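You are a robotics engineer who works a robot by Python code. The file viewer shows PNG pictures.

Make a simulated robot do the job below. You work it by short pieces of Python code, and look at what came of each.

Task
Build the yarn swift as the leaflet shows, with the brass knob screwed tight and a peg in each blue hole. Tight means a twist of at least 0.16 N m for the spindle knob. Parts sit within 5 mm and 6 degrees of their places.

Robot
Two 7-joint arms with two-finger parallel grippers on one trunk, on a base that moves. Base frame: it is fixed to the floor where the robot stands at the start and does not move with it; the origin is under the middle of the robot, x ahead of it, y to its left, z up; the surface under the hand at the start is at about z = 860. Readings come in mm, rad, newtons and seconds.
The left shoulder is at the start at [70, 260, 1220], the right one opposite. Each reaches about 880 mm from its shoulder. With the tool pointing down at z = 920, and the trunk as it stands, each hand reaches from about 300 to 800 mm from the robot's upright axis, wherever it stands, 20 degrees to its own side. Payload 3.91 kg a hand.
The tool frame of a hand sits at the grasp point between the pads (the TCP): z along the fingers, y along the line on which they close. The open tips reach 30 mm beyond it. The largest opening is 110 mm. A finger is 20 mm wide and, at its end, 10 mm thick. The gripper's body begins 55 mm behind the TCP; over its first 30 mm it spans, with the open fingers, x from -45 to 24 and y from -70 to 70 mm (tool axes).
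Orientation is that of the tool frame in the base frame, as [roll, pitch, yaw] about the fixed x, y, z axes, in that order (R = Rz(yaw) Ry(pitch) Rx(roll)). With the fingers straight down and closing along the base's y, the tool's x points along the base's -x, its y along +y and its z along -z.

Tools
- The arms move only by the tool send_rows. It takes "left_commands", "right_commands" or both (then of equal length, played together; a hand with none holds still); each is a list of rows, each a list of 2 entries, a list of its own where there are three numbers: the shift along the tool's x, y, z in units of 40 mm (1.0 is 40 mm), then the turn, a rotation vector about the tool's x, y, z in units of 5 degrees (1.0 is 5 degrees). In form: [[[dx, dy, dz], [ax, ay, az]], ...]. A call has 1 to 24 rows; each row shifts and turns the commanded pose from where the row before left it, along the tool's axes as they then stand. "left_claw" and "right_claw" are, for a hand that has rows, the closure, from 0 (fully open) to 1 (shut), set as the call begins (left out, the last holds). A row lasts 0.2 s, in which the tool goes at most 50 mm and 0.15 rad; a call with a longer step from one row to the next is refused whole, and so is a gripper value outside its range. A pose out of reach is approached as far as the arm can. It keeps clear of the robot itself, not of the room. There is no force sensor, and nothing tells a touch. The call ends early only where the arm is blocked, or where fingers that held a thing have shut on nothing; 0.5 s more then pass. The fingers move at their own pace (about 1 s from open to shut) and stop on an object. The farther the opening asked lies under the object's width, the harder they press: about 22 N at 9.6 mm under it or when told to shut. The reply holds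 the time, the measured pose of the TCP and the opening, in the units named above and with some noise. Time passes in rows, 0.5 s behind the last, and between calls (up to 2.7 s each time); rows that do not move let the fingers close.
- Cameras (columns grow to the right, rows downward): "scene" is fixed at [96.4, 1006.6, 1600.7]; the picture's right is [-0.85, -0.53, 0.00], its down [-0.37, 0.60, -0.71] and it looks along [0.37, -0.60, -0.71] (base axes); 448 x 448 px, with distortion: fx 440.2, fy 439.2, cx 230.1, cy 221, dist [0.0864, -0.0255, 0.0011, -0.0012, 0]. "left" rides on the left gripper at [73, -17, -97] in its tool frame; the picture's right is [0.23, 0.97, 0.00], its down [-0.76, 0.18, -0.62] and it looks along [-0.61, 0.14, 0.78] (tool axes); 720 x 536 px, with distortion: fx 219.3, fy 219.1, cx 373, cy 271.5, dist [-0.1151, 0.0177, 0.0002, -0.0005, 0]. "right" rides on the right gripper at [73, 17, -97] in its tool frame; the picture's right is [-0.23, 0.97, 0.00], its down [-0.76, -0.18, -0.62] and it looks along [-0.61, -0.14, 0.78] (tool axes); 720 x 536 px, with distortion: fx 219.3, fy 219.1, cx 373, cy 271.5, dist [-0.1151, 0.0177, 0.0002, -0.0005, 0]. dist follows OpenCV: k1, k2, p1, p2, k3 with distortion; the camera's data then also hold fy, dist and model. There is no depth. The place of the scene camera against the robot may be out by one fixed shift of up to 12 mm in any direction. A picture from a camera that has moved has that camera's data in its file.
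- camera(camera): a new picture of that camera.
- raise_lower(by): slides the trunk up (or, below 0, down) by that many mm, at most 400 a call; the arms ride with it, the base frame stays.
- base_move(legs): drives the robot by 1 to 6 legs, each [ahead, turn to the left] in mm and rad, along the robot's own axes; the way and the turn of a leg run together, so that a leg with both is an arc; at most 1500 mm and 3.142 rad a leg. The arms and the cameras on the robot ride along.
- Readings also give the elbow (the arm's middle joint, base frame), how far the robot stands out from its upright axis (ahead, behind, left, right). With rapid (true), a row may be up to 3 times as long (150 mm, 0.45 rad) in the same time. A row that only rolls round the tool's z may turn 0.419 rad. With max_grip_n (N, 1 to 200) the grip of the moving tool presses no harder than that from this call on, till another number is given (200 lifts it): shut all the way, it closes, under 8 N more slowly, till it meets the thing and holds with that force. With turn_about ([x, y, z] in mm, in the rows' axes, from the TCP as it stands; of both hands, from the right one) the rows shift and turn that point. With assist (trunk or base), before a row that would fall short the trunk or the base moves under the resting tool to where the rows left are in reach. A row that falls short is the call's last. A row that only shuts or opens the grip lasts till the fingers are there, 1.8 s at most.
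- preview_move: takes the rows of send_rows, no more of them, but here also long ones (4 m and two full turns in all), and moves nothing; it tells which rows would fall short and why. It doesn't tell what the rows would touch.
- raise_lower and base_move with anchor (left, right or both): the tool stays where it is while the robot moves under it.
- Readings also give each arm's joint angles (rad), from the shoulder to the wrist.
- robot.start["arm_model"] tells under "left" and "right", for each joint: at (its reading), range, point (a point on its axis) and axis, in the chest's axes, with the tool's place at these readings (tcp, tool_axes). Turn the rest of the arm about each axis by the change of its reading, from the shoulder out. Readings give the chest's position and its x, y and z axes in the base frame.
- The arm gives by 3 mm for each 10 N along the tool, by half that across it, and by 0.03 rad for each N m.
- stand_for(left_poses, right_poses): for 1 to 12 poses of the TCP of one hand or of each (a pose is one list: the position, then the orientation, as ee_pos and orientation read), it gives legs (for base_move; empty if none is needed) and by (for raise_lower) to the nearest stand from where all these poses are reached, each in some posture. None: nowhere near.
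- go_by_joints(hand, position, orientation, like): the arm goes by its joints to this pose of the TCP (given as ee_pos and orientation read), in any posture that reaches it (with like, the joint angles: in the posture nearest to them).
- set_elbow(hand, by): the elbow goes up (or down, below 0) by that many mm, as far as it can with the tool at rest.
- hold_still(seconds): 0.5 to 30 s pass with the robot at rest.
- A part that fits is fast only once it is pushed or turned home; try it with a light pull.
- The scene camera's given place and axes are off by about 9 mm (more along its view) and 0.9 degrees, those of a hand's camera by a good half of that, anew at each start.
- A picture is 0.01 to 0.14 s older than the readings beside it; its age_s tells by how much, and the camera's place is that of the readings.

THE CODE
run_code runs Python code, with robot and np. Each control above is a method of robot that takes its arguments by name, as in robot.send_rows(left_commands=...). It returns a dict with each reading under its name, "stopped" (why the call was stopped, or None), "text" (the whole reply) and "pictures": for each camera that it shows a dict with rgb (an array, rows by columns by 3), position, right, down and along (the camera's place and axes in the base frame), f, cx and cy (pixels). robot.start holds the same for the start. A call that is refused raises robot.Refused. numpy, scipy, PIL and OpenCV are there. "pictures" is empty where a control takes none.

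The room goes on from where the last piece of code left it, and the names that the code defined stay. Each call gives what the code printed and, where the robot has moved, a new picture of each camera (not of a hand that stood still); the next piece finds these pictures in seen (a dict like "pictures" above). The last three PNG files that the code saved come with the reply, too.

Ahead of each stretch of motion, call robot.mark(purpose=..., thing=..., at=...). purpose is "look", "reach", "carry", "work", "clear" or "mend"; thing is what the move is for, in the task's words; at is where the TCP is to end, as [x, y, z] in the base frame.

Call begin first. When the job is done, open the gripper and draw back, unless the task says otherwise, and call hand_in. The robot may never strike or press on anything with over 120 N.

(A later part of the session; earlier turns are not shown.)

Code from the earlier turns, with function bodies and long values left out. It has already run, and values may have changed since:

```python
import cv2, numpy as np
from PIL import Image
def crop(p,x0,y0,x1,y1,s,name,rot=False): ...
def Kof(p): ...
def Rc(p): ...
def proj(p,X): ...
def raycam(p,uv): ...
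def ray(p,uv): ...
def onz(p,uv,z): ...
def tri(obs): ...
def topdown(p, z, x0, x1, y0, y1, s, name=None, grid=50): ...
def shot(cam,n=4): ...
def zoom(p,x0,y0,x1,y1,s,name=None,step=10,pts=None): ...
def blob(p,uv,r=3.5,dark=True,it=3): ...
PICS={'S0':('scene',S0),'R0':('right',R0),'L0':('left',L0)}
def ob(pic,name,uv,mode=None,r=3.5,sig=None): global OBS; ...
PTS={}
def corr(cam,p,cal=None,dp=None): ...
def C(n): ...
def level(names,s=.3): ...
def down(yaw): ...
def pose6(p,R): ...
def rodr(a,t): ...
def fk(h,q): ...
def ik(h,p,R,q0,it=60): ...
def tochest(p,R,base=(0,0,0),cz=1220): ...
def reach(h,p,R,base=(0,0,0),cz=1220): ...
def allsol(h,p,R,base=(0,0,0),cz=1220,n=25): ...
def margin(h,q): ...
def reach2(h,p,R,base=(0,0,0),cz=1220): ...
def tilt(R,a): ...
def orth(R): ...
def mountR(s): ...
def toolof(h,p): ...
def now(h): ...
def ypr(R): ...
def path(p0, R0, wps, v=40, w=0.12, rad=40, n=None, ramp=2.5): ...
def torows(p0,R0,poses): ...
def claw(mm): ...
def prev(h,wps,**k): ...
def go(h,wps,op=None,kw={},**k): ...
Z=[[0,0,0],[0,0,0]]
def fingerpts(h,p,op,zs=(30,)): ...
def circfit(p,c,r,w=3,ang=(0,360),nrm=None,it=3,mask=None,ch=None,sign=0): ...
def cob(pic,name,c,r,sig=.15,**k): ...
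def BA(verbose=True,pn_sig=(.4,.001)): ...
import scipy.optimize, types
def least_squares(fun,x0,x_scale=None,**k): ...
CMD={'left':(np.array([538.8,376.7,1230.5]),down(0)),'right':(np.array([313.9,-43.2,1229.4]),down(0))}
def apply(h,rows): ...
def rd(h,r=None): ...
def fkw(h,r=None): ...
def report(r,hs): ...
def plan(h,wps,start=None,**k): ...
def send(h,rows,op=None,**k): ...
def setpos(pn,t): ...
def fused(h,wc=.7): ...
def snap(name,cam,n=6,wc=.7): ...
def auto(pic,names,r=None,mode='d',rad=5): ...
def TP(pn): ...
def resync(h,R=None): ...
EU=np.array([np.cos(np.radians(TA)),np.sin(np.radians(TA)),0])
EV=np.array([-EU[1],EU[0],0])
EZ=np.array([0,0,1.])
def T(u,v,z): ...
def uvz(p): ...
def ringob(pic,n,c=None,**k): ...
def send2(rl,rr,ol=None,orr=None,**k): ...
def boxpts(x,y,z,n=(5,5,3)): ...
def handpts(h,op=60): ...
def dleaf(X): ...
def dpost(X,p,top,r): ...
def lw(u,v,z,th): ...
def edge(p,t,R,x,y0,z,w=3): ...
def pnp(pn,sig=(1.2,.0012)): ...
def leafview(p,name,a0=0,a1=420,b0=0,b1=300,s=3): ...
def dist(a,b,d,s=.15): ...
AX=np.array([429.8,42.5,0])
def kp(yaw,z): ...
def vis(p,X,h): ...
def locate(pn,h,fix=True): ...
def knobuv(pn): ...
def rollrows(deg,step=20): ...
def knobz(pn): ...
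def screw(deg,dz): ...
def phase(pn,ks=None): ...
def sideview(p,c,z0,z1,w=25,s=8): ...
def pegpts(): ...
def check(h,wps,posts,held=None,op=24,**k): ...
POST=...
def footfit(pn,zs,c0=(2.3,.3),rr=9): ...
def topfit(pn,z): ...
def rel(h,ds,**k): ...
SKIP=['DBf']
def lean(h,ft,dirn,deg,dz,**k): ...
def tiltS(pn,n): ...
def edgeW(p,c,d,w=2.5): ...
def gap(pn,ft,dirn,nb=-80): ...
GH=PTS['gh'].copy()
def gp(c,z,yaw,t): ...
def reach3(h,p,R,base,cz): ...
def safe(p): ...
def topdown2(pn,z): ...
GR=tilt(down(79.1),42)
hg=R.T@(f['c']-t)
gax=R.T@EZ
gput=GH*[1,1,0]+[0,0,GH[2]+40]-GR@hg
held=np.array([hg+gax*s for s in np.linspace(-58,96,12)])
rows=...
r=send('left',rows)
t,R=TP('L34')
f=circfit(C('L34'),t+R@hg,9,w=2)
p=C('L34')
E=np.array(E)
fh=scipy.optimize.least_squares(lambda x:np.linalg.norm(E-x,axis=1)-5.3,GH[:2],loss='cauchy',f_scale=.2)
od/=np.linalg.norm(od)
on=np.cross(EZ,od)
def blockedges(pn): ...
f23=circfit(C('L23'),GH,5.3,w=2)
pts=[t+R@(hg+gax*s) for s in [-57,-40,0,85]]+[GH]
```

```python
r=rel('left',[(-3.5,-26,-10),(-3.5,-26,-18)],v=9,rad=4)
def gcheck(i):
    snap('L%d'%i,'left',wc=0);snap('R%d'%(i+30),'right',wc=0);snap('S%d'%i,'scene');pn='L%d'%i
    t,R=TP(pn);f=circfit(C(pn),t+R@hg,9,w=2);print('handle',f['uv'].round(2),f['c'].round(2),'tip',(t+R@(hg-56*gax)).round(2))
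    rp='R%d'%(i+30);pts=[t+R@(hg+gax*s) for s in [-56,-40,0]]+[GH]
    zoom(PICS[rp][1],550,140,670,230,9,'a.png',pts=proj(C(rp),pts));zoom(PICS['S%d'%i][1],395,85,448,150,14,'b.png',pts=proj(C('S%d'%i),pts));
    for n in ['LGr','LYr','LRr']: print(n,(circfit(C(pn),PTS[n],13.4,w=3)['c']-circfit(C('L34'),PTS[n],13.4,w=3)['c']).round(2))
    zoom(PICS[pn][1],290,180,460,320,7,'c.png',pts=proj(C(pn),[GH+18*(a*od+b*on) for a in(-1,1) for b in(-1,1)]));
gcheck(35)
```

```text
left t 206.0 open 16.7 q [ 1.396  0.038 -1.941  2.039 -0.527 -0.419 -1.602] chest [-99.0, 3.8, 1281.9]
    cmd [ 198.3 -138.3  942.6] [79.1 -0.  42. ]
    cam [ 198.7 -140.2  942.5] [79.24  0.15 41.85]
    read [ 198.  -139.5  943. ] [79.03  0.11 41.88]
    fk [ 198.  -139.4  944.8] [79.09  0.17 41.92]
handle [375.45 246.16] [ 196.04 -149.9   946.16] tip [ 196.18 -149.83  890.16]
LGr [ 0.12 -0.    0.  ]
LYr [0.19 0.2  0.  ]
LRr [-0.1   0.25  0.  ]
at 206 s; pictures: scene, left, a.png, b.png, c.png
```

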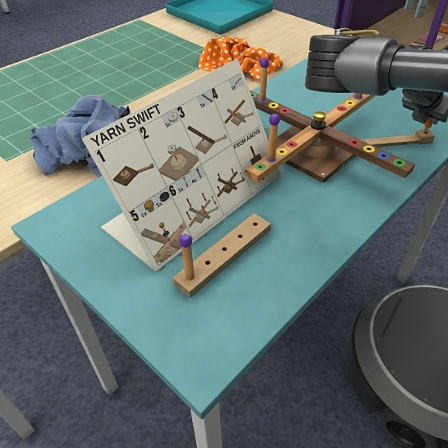

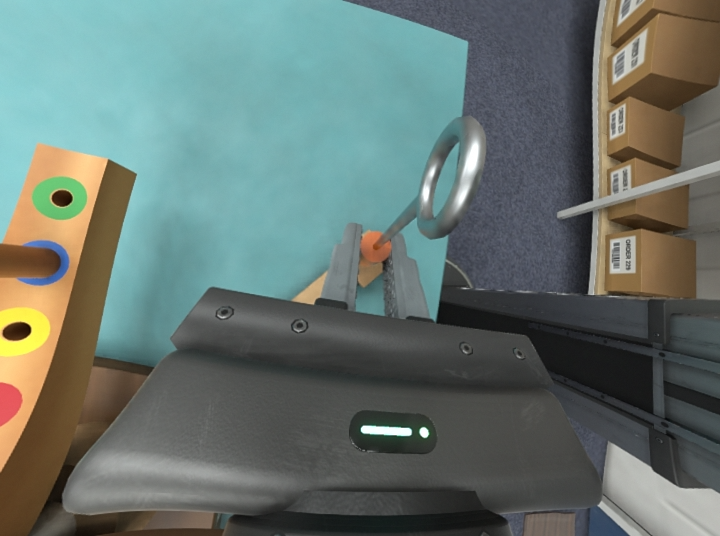

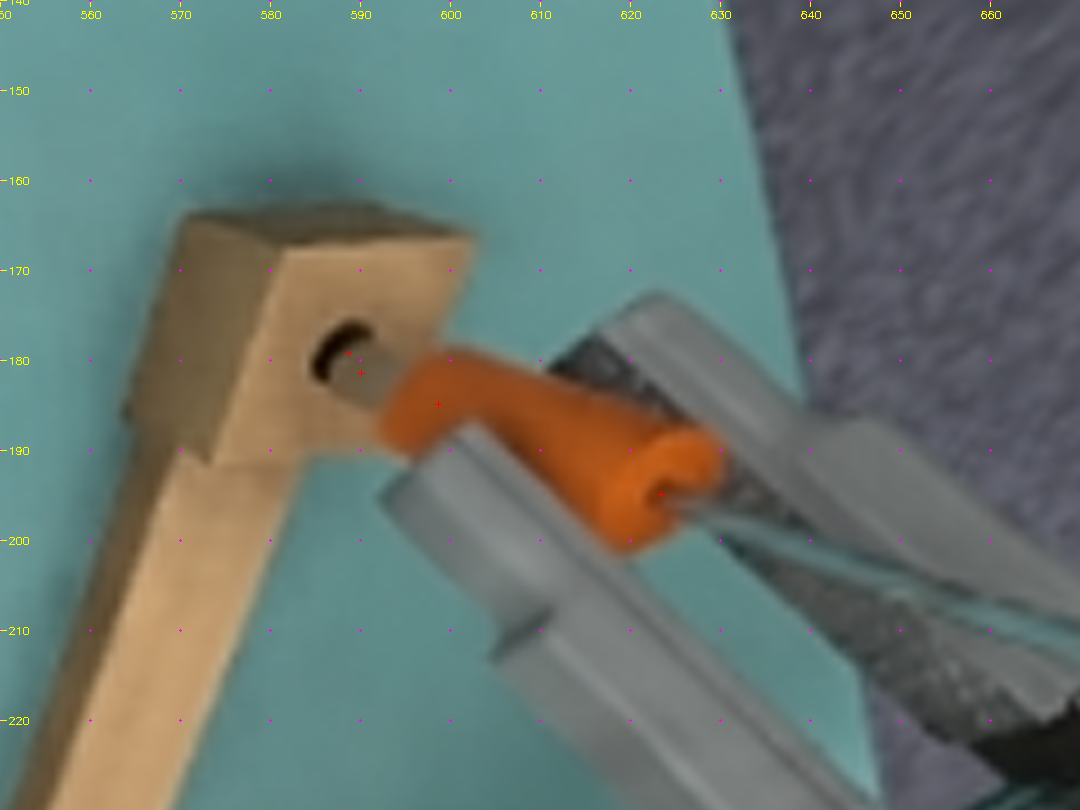

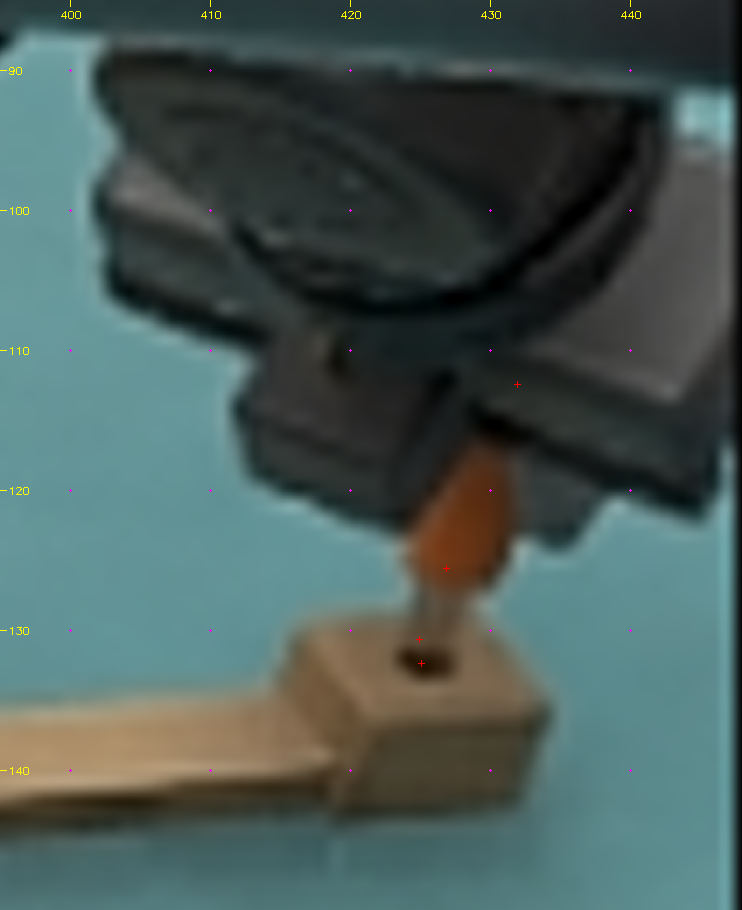

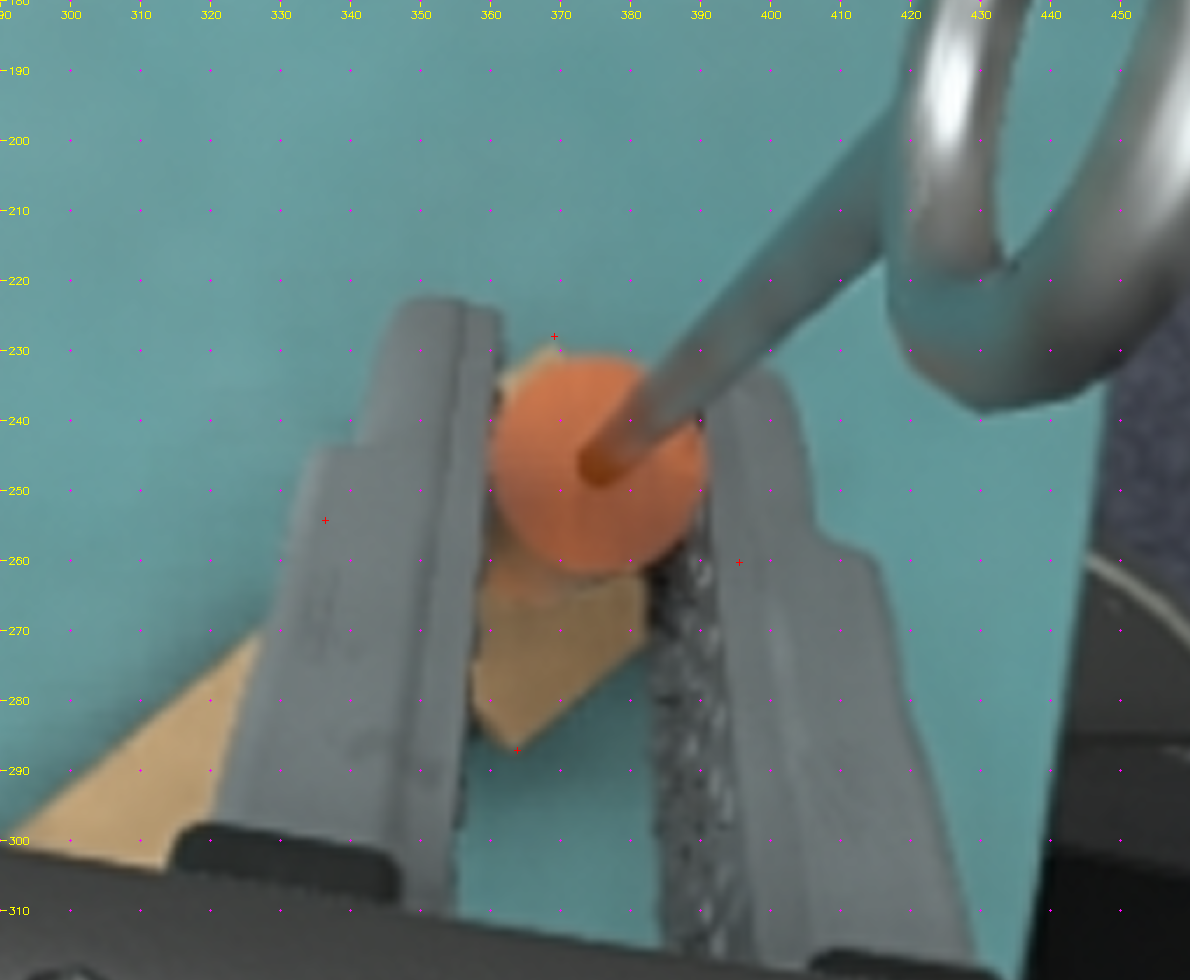

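```python
r=rel('left',[(-1.3,.3,-3),(-1.3,.3,-21)],v=5,rad=1.5)
gcheck(36)
```

```text
left t 207.6 open 16.7 q [ 1.346  0.042 -1.965  2.005 -0.499 -0.429 -1.663] chest [-99.0, 3.7, 1281.9]
    cmd [ 197.  -138.   921.6] [79.1  0.  42. ]
    cam [ 196.2 -138.9  920.8] [79.14  0.11 41.88]
    read [ 194.7 -137.5  923.6] [79.03  0.11 41.88]
    fk [ 196.4 -139.   923.7] [79.13  0.12 41.91]
handle [375.5  246.21] [ 193.66 -148.74  925.41] tip [ 193.78 -148.72  869.41]
LGr [-0.82  0.52  0.  ]
Traceback (most recent call last):
  File "code106", line 8, in gcheck
    for n in ['LGr','LYr','LRr']: print(n,(circfit(C(pn),PTS[n],13.4,w=3)['c']-circfit(C('L34'),PTS[n],13.4,w=3)['c']).round(2))
                                           ~~~~~~~^^^^^^^^^^^^^^^^^^^^^^^
  File "code15", line 19, in circfit
    E=np.array(E);f=least_squares(lambda x:np.linalg.norm(E-x[:2],axis=1)-x[2],[0,0,r],loss='cauchy',f_scale=.25)
                    ~~~~~~~~~~~~~^^^^^^^^^^^^^^^^^^^^^^^^^^^^^^^^^^^^^^^^^^^^^^^^^^^^^^^^^^^^^^^^^^^^^^^^^^^^^^^^
  File "code16", line 4, in least_squares
    if x_scale is None: return scipy.optimize.least_squares(fun,x0,**k)
                               ~~~~~~~~~~~~~~~~~~~~~~~~~~~~^^^^^^^^^^^^
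  File "code15", line 19, in <lambda>
    E=np.array(E);f=least_squares(lambda x:np.linalg.norm(E-x[:2],axis=1)-x[2],[0,0,r],loss='cauchy',f_scale=.25)
                                                          ~^~~~~~
ValueError: operands could not be broadcast together with shapes (0,) (2,)
at 208 s; pictures: scene, left, a.png, b.png
```

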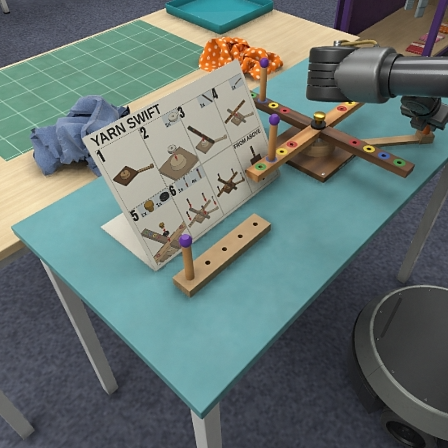

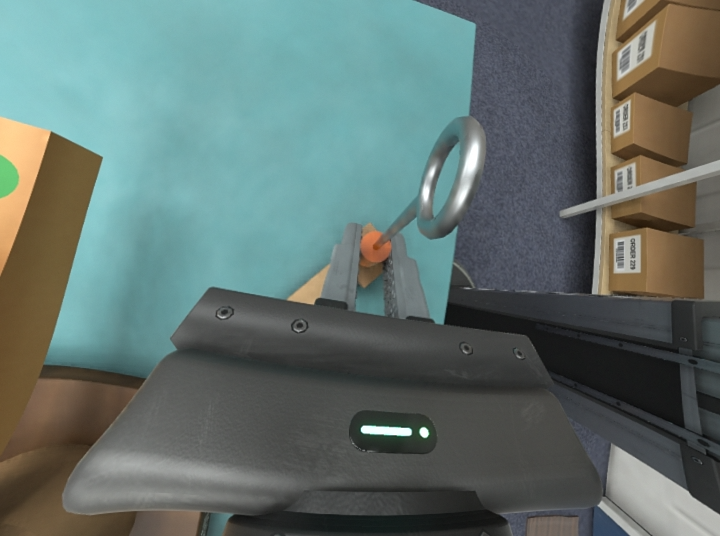

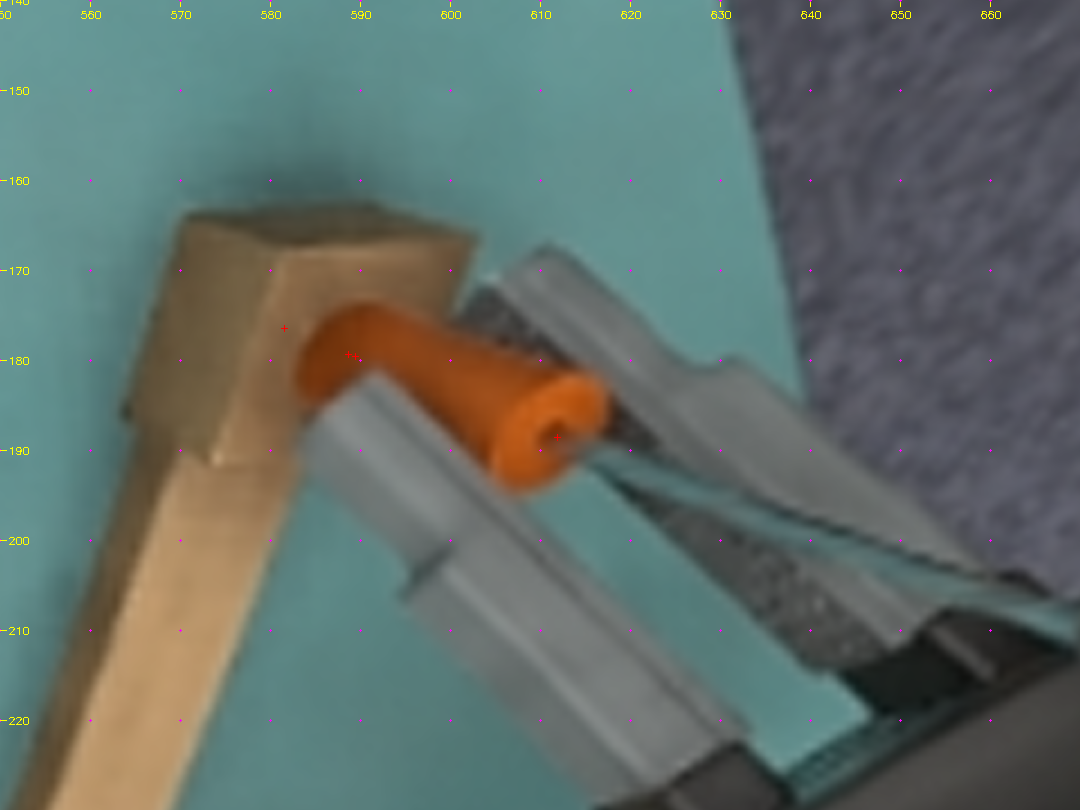

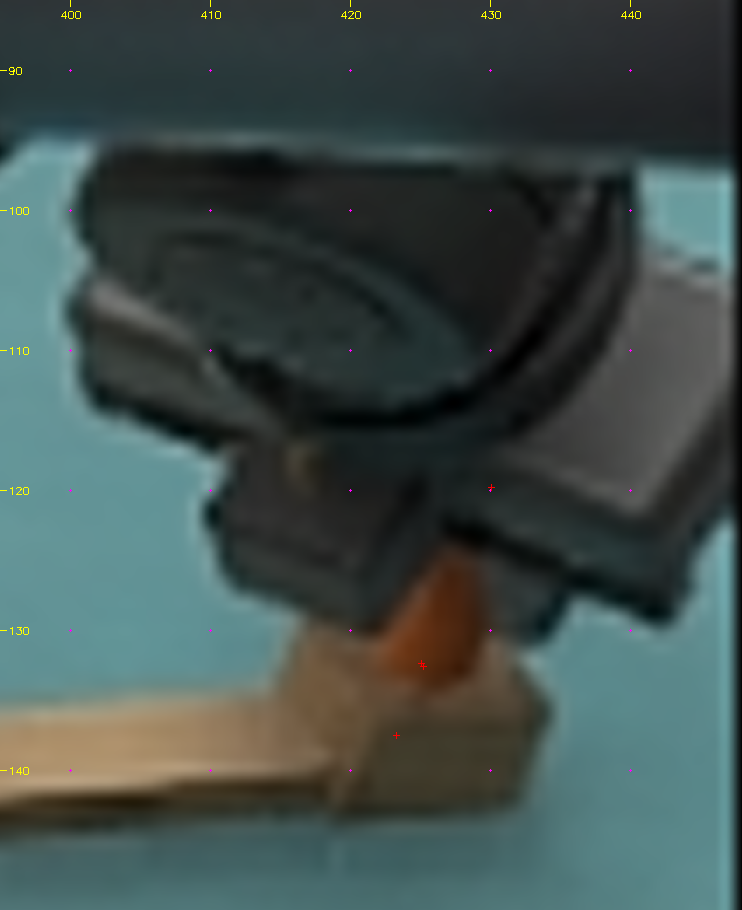

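```python
def gz(name):
    snap(name,'right',wc=0);p=C(name);f=circfit(p,GH+[0,0,41],9,w=3,ang=[(-40,100),(190,290)]);d=ray(p,f['uv']);s=np.linalg.lstsq(np.c_[d,-EZ],GH-p['position'],rcond=None)[0];print('handle top over socket',s[1].round(2),f['uv'].round(2))
gz('R70')
robot.mark(purpose='work',thing='yarn guide',at=[196.3,-139.5,922.5])
r=rel('left',[(0,0,-5.5)],v=2.5);gz('R71')
r=rel('left',[(0,0,7.5)],v=4);gz('R72')
Image.fromarray(np.hstack([zoom(PICS[n][1],570,155,630,215,7) for n in ['R70','R71','R72']])).save('a.png')
```

```text
handle top over socket 39.72 [610.88 188.15]
left t 208.7 open 16.7 q [ 1.339  0.047 -1.967  2.004 -0.489 -0.433 -1.676] chest [-99.5, 4.1, 1282.1]
    cmd [ 197.  -138.   916.1] [79.1  0.  42. ]
    cam [ 195.2 -139.1  920.2] [79.25  0.24 42.27]
    read [ 194.7 -137.2  923.2] [79.28  0.31 42.34]
    fk [ 196.4 -138.6  922.7] [79.25  0.27 42.29]
handle top over socket 39.72 [610.4  188.25]
left t 210.0 open 16.7 q [ 1.349  0.042 -1.962  2.007 -0.504 -0.429 -1.658] chest [-99.1, 3.8, 1281.9]
    cmd [ 197.  -138.   923.6] [79.1  0.  42. ]
    cam [ 196.2 -139.4  922.3] [79.27  0.1  41.88]
    read [ 196.1 -138.3  924.6] [79.2   0.11 41.94]
    fk [ 196.9 -138.8  925.1] [79.18  0.16 41.83]
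handle top over socket 41.67 [611.69 188.65]
at 210 s; pictures: scene, a.png
```

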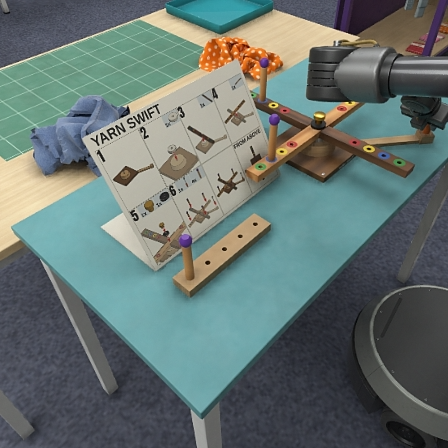

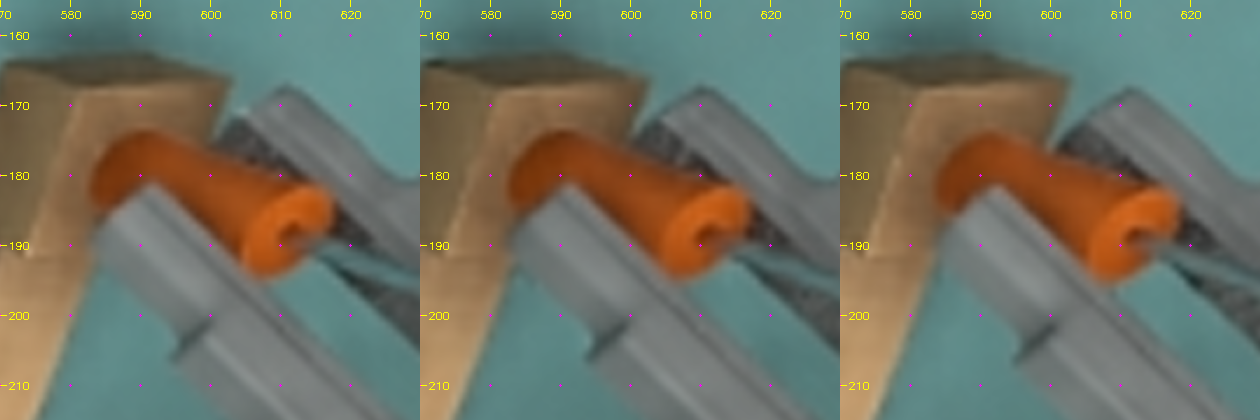

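```python
r=rel('left',[(0,0,-2.6)],n=2);gz('R73')
robot.mark(purpose='clear',thing='yarn guide',at=[210,-65,1030])
r=send('left',[Z],op=50);gz('R74')
snap('L37','left',wc=0)
POST.pop('p4');POST['guide']=(GH,1022,12)
R4=down(130);g=T(-80.8,540.3,0);p,_=CMD['left']
wps=[(p+70*EV+[0,0,100],GR),(T(-175,100,1085),tilt(down(92),28)),(T(-95,470,1078),down(127)),(g+[0,0,1058],R4)]
rows=check('left',wps,{k:v for k,v in POST.items() if k!='guide'}|{'p4':(PTS['p4'],1003,12)},op=50,v=42,rad=25,n=24,ramp=3)
print(max(np.linalg.norm(a[0]) for a in rows)*40)
for pp,RR in path(*CMD['left'],wps,v=42,rad=25,n=24,ramp=3)[:8]:
    U=np.array([uvz(x) for x in pp+handpts('left',50)@RR.T]);m=abs(U[:,1])<35;print(uvz(pp).round(),U[m,2].min().round() if m.any() else None)
```

```text
left t 210.5 open 16.7 q [ 1.342  0.044 -1.963  2.005 -0.499 -0.431 -1.667] chest [-99.0, 3.6, 1281.9]
    cmd [ 197. -138.  921.] [79.1  0.  42. ]
    cam [ 196.6 -138.9  920.3] [79.19  0.12 42.01]
    read [ 196.2 -138.3  921.4] [79.22  0.19 42.  ]
    fk [ 196.3 -139.1  923.4] [79.18  0.15 42.02]
handle top over socket 39.52 [610.78 188.08]
left t 211.3 open 49.7 q [ 1.342  0.044 -1.963  2.004 -0.499 -0.429 -1.667] chest [-99.1, 3.7, 1281.9]
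    cmd [ 197. -138.  921.] [79.1  0.  42. ]
    cam [ 196.6 -139.   920.1] [79.18  0.05 41.99]
    read [ 196.3 -138.4  921.3] [79.2   0.11 41.94]
    fk [ 196.3 -139.1  923.3] [79.15  0.09 42.01]
handle top over socket 39.47 [610.44 188.36]
leaflet [287, 289, 289, 283, 271, 256, 238, 225, 218, 219, 215, 204, 196, 188, 181, 174, 167, 160, 154, 144, 131, 119, 112, 109]
knob 134; pf 297; pr 111; pl 99; p4 31; 
24 rows: every row is in reach
39.01883100690953
[-195. -216.  928.] 1114.0
[-195. -203.  947.] 1067.0
[-195. -183.  975.] 1096.0
[-194. -160. 1007.] 1127.0
[-193. -129. 1026.] 1069.0
[-190.  -92. 1036.] 1051.0
[-187.  -54. 1046.] 1056.0
[-184.  -16. 1055.] 1025.0
at 211 s; pictures: scene, left
```

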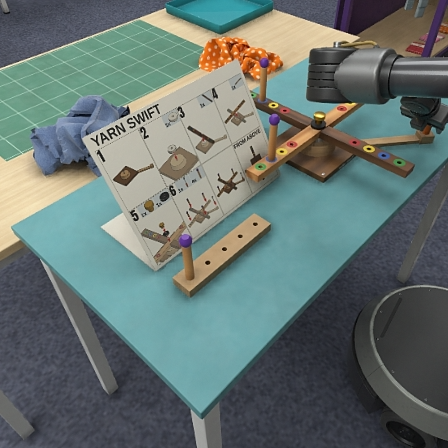

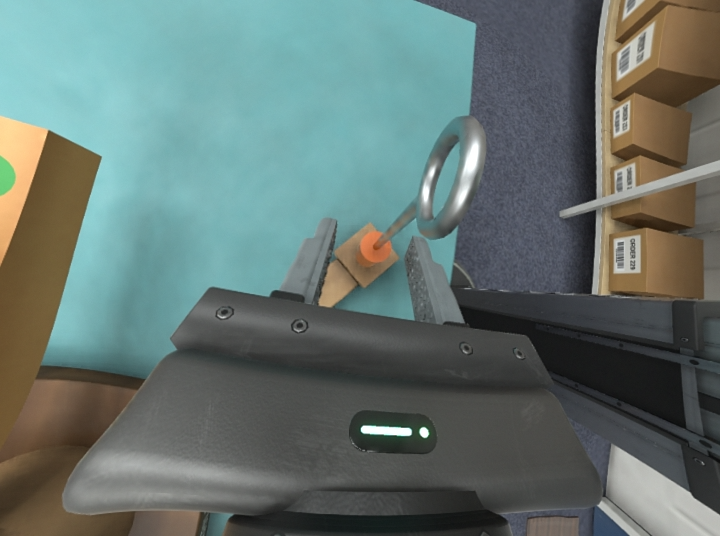

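```python
robot.mark(purpose='reach',thing='fourth peg',at=[g[0],g[1],992])
r=send('left',rows)
snap('L38','left',wc=0)
f=circfit(C('L38'),PTS['p4'],7,w=2.5);t,R=TP('L38');print(f['c'],f['r'],f['rms'],t)
assert f['rms']<.25 and abs(f['r']-7)<.5
d=f['c']-t
r=rel('left',[(d[0],d[1],-25),(d[0],d[1],992-t[2])],v=20,rad=10)
snap('L39','left',wc=0);tp=topfit('L39',-10.8)
```

```text
left t 216.6 open 49.7 q [ 2.011  0.944 -2.346  1.127 -1.304  0.401 -2.269] chest [-99.2, 4.0, 1282.1]
    cmd [ 452.6  588.1 1058. ] [130.   0.  -0.]
    cam [ 453.9  588.1 1056.2] [129.93   0.08  -0.01]
    read [ 451.4  587.6 1057.5] [129.92   0.09   0.06]
    fk [ 453.1  588.4 1059.6] [129.89   0.1   -0.03]
[ 452.75637918  588.8302757  1002.8       ] 7.398844326213882 0.23804039290525614 [ 452.846353    588.06033146 1058.01599945]
left t 218.3 open 49.7 q [ 1.826  0.969 -2.244  1.112 -1.213  0.328 -2.251] chest [-100.0, 4.1, 1282.5]
    cmd [452.5 588.9 992. ] [130.   0.  -0.]
    cam [452.5 588.5 990.2] [129.89   0.02  -0.04]
    read [451.2 587.4 992.1] [129.92   0.15   0.06]
    fk [451.2 588.3 992.6] [130.02   0.03  -0.06]
L39 top [  0.7   -0.25 -10.8 ] 6.91
at 218 s; pictures: scene, left
```

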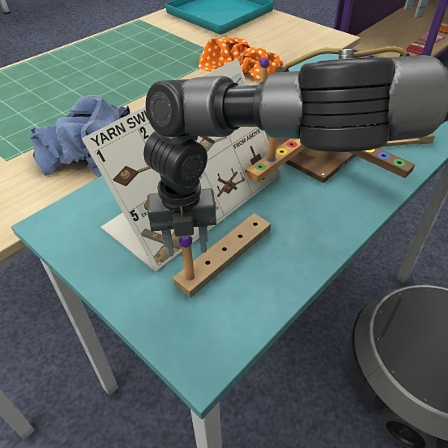

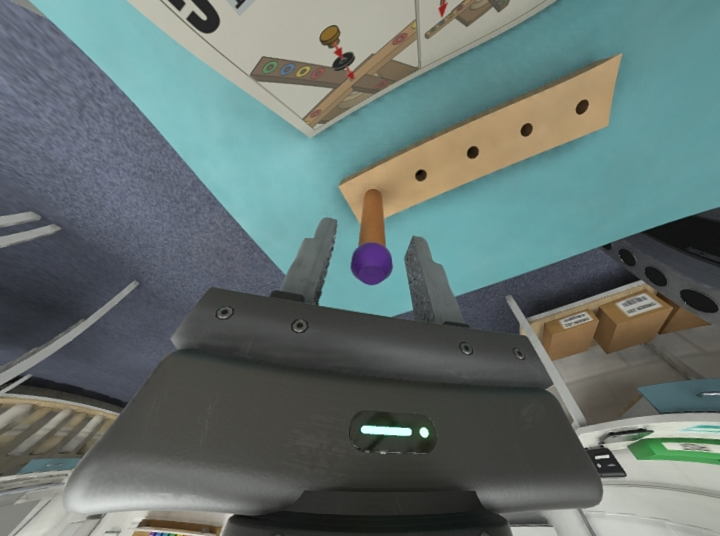

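```python
r=send('left',[Z],op=0);assert 20<r['left_opening']<26
snap('L40','left',wc=0);zs=TP('L40')[0][2]-882.9;print(zs);tp=topfit('L40',zs-120);ft=footfit('L40',zs,(.5,0))
robot.mark(purpose='carry',thing='fourth peg',at=[243.8,78.8,1047])
p,_=CMD['left']
rows=check('left',[(p+[0,0,45],R4),(T(-120,380,1088),R4),(T(-186,25,1096),R4),(PTS['DBn']*[1,1,0]+[0,.8,1078],R4)],POST,pegpts(),v=36,rad=18,ramp=3.5)
r=send('left',rows)
SKIP.append('DBn')
t,R=locate('L41','left');ft=footfit('L41',zs,ft[:2]);tp=topfit('L41',zs-120)
fb=circfit(C('L41'),PTS['DBn'],13.4,w=2.5,ang=[(215,430)],ch=(1,0,-1));print('hole',fb['c'],fb['r'])
zoom(PICS['L41'][1],330,150,420,295,7,'a.png',pts=proj(C('L41'),PTS['DBn']));
```

```text
left t 219.0 open 23.0 q [ 1.826  0.967 -2.244  1.108 -1.211  0.33  -2.253] chest [-100.1, 3.7, 1282.4]
    cmd [452.5 588.9 992. ] [130.   0.  -0.]
    cam [452.8 588.6 990. ] [129.91   0.01  -0.05]
    read [451.4 587.5 991.8] [130.04   0.15   0.06]
    fk [452.5 587.9 993.2] [129.96   0.15   0.07]
108.99391782315206
L40 top [  0.61   0.18 -11.  ] 6.88
L40 foot [ 0.49 -0.08] rms 0.11 world [452.6  587.76 882.9 ]
leaflet [64, 67, 78, 90, 101, 113, 125, 136, 142, 148, 154, 159, 165, 171, 176, 186, 200, 219, 233, 239, 241]
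knob 160; pf 271; pr 179; pl 120; guide 189; 
21 rows: every row is in reach
left t 223.7 open 23.0 q [ 2.053  0.155 -1.868  2.391 -1.08   0.173 -0.199] chest [-100.5, 4.3, 1281.3]
    cmd [ 243.8   79.6 1078. ] [130.  -0.  -0.]
    cam [ 244.1   78.  1077.6] [129.99   0.01  -0.06]
    read [ 241.2   79.4 1079.5] [130.04   0.15   0.06]
    fk [ 241.2   78.7 1079.8] [129.95   0.09   0.01]
{'DRn': [-0.5, 0.3], 'DYn': [-0.2, 0.4], 'LRl': [0.1, -0.0], 'LYl': [0.3, -0.1], 'LGl': [0.7, -0.3], 'sSE': [-0.2, 0.0], 'sSW': [0.2, 0.7]}
pnp L41 [ 242.21   78.2  1079.04] [130.17   0.01  -0.06] res 2.0
L41 foot [ 0.54 -0.32] rms 0.26 world [242.74  78.09 970.04]
L41 top [  0.67   0.2  -11.  ] 6.86
hole [243.96979318  78.68398422 938.00262639] 13.411218813605533
at 224 s; pictures: scene, left, a.png
```

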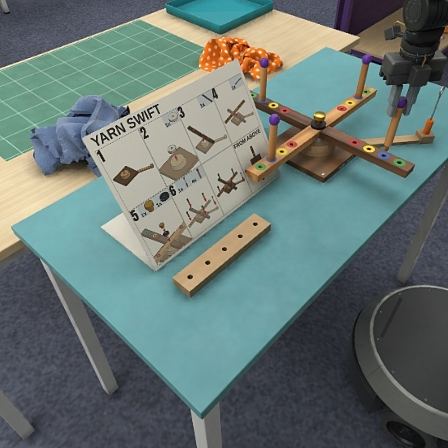

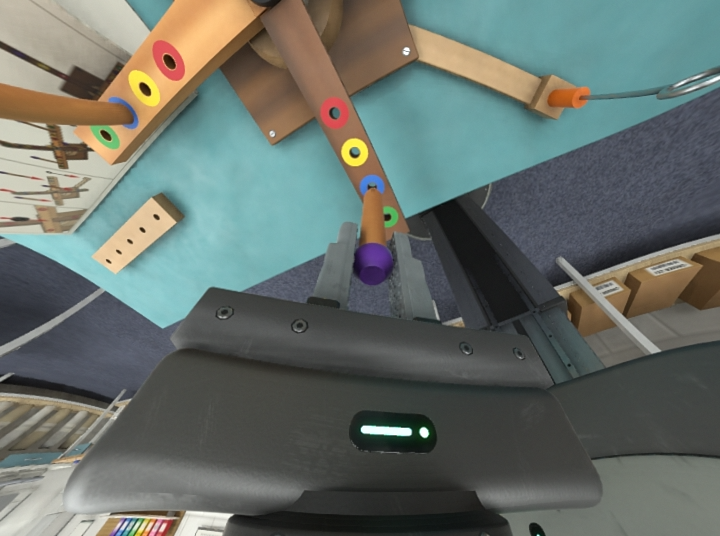

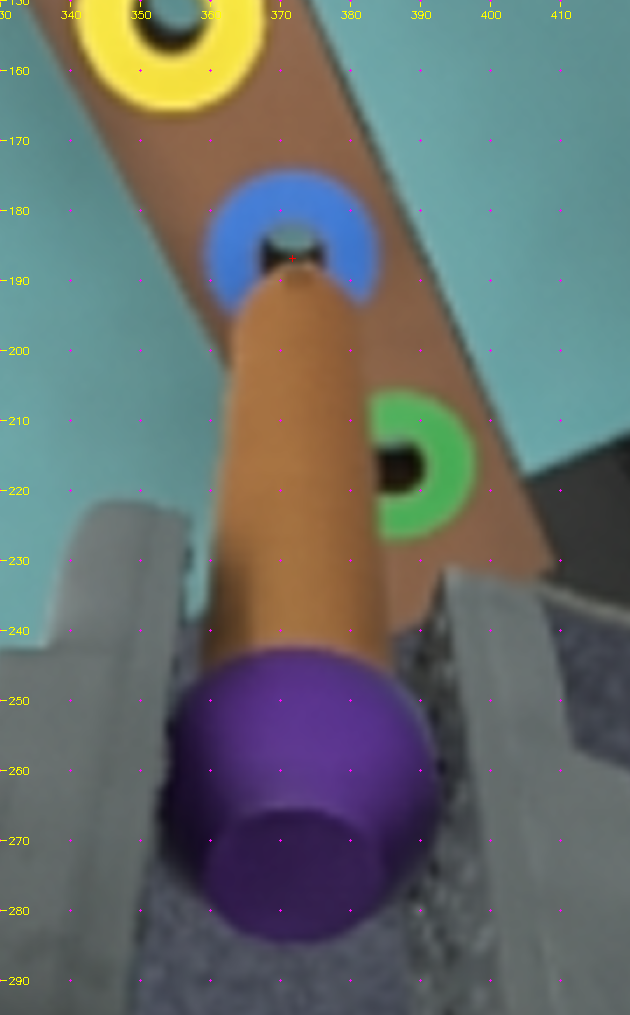

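```python
r=rel('left',[(1.2,.6,-5),(1.2,.6,-33.6)],v=7,rad=2)
snap('L42','left',wc=0);snap('S42','scene');ft=footfit('L42',zs,ft[:2]);tp=topfit('L42',zs-120);gap('L42',ft,EU,80);tiltS('S42','DGn')
zoom(PICS['S42'][1],360,85,448,180,10,'a.png');zoom(PICS['L42'][1],330,150,420,295,7,'b.png');
```

```text
left t 225.6 open 23.0 q [ 1.965  0.134 -1.918  2.375 -1.093  0.073 -0.216] chest [-100.5, 4.2, 1281.3]
    cmd [ 245.    80.2 1044.4] [130.  -0.  -0.]
    cam [ 244.5   78.8 1043.9] [129.98  -0.05  -0.11]
    read [ 243.6   79.4 1045.4] [130.04   0.09  -0.06]
    fk [ 242.8   79.3 1045.7] [129.98   0.01  -0.04]
L42 foot [-0.35  0.04] rms 0.12 world [243.07  79.52 936.11]
L42 top [  0.73   0.2  -11.  ] 6.9
L42 gap by ring centre -0.00, by spacing 0.33, arm z 935.78 [372.76 198.39] 0.05
DGn dz -2.5
at 226 s; pictures: scene, left, a.png, b.png
```

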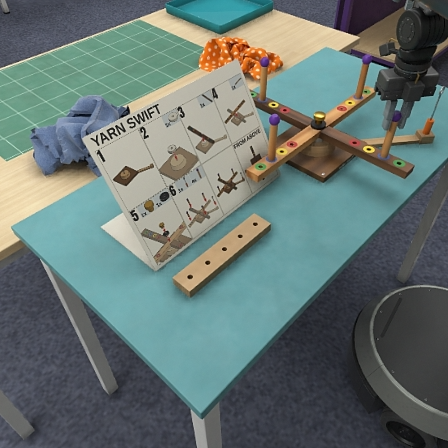

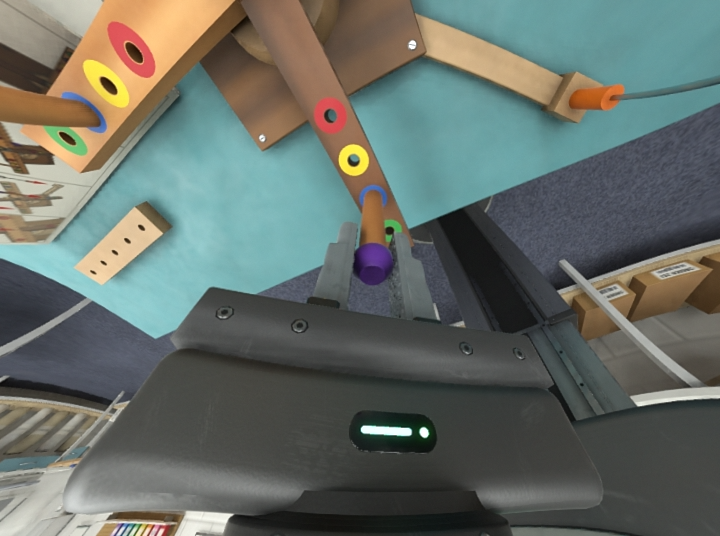

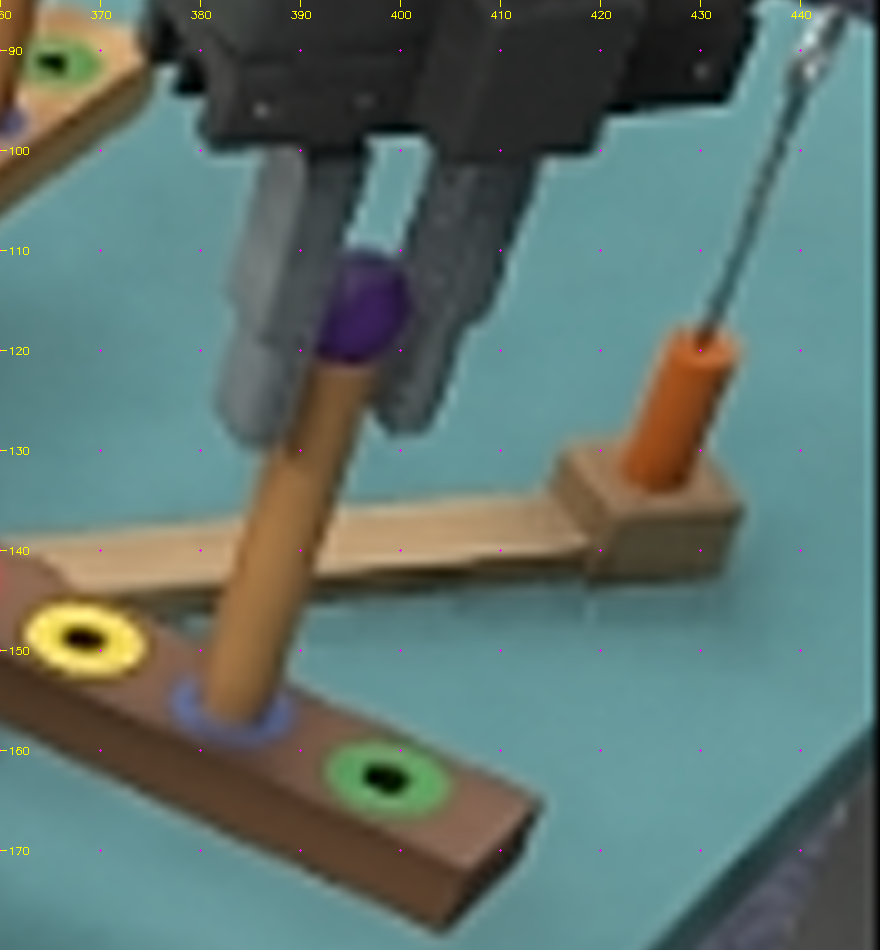

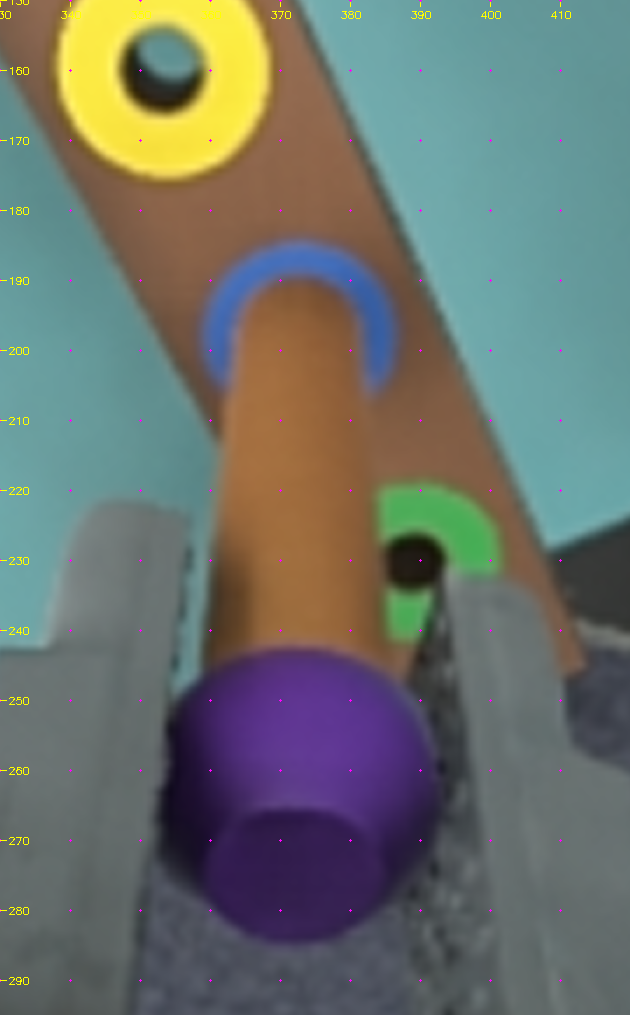

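```python
print(CMD['left'])
print(T(-185,200,1150))
wps=[([245,82,1112],R4),(T(-185,200,1150),R4)]
rows=check('left',wps,POST,op=50)
```

```text
(array([ 245.03040757,   80.15847704, 1044.4       ]), array([[ 0.64278761, -0.76604444, -0.        ],
       [-0.76604444, -0.64278761, -0.        ],
       [-0.        , -0.        , -1.        ]]))
[ 285.95672675  273.67439949 1150.        ]
leaflet [246, 256, 263, 261, 254, 252, 245, 244, 245, 246]
knob 152; pf 265; pr 164; pl 153; guide 175; 
10 rows: every row is in reach
at 226 s; pictures: scene
```

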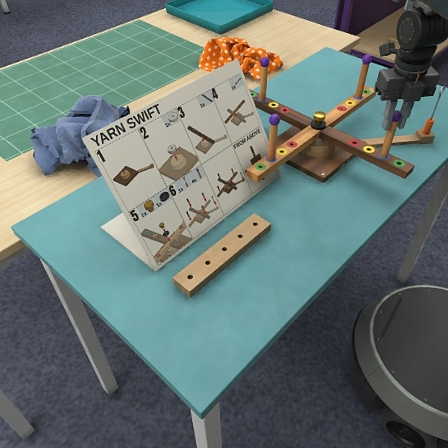

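```python
end=T(-185,200,1150)
robot.mark(purpose='clear',thing='fourth peg',at=[float(x) for x in end])
r=send('left',[Z],op=50)
r=go('left',[([245,82,1112],R4),(end,R4)])
print(r['text'] if isinstance(r,dict) else r)
```

```text
left t 226.4 open 49.9 q [ 1.965  0.133 -1.92   2.375 -1.093  0.073 -0.216] chest [-100.5, 4.1, 1281.3]
    cmd [ 245.    80.2 1044.4] [130.  -0.  -0.]
    cam [ 244.6   78.6 1043.8] [129.99  -0.03  -0.1 ]
    read [ 243.8   79.3 1045.3] [130.04   0.15   0.06]
    fk [ 242.8   79.7 1045.2] [129.97   0.09  -0.15]
left t 228.9 open 49.9 q [ 2.337  0.773 -2.047  2.433 -1.223  0.41  -0.805] chest [-100.4, 4.2, 1281.2]
    cmd [ 286.   273.7 1150. ] [130.   0.   0.]
    cam [ 283.5  272.6 1149. ] [129.94   0.02  -0.03]
    read [ 283.4  272.1 1150. ] [130.04   0.09   0.06]
    fk [ 283.   273.1 1151.2] [129.89  -0.01   0.02]
time_s: 228.9
left_ee_pos: [283.4, 272.1, 1150.0]
left_orientation: [-3.14, -0.001, -0.872]
left_opening: 49.9
left_joint angles: [2.337, 0.773, -2.047, 2.433, -1.223, 0.41, -0.805]
left_elbow: [206.5, 496.8, 1469.9]
right_ee_pos: [369.0, -427.1, 1100.4]
right_orientation: [3.137, -0.001, -2.362]
right_opening: 50.4
right_joint angles: [2.159, 0.915, -2.182, 1.868, -1.347, 0.295, 1.634]
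right_elbow: [169.2, -550.6, 1405.0]
left joints allow a turn about the tool's z of: [2.094, -3.84]
trunk travel left (down, up): [-792.0, 148.0]
robot x, y, heading: [-99.1, 2.7, -0.038]
stands out: [542.0, 284.0, 582.0, 627.0]
chest position: [-100.4, 4.2, 1281.2]
chest axes: [[0.9993, -0.0382, -0.0002], [0.0382, 0.9993, 0.0001], [0.0002, -0.0001, 1.0]]
at 229 s; pictures: scene, left
```

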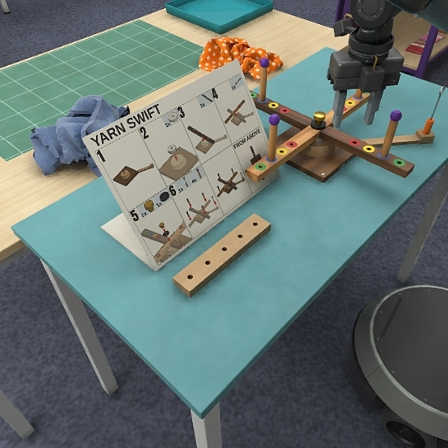

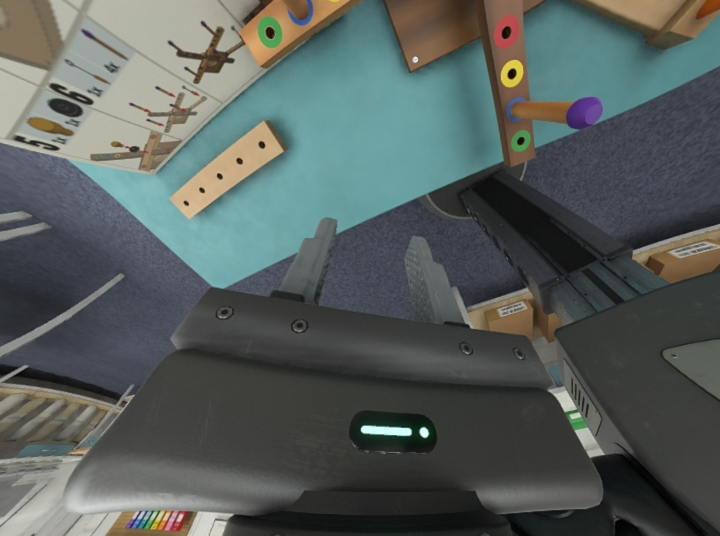

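```python
import cv2
from PIL import Image
ps=robot.camera(camera='scene')['pictures']['scene']
pl=robot.camera(camera='left')['pictures']['left']
pr=robot.camera(camera='right')['pictures']['right']
def crop(p,x0,y0,x1,y1,s,fn):
    im=np.asarray(p['rgb'])[y0:y1,x0:x1].astype(np.uint8)
    Image.fromarray(cv2.resize(im,None,fx=s,fy=s,interpolation=cv2.INTER_CUBIC)).save(fn)
crop(ps,235,40,448,200,5,'a.png')
crop(pl,440,40,640,190,5,'b.png')
crop(pr,0,0,720,536,1.5,'c.png')
try:
    print(tiltS(ps,'DGn'))
except Exception as e: print(e)
```

```text
unhashable type: 'dict'
at 229 s; pictures: a.png, b.png, c.png
```

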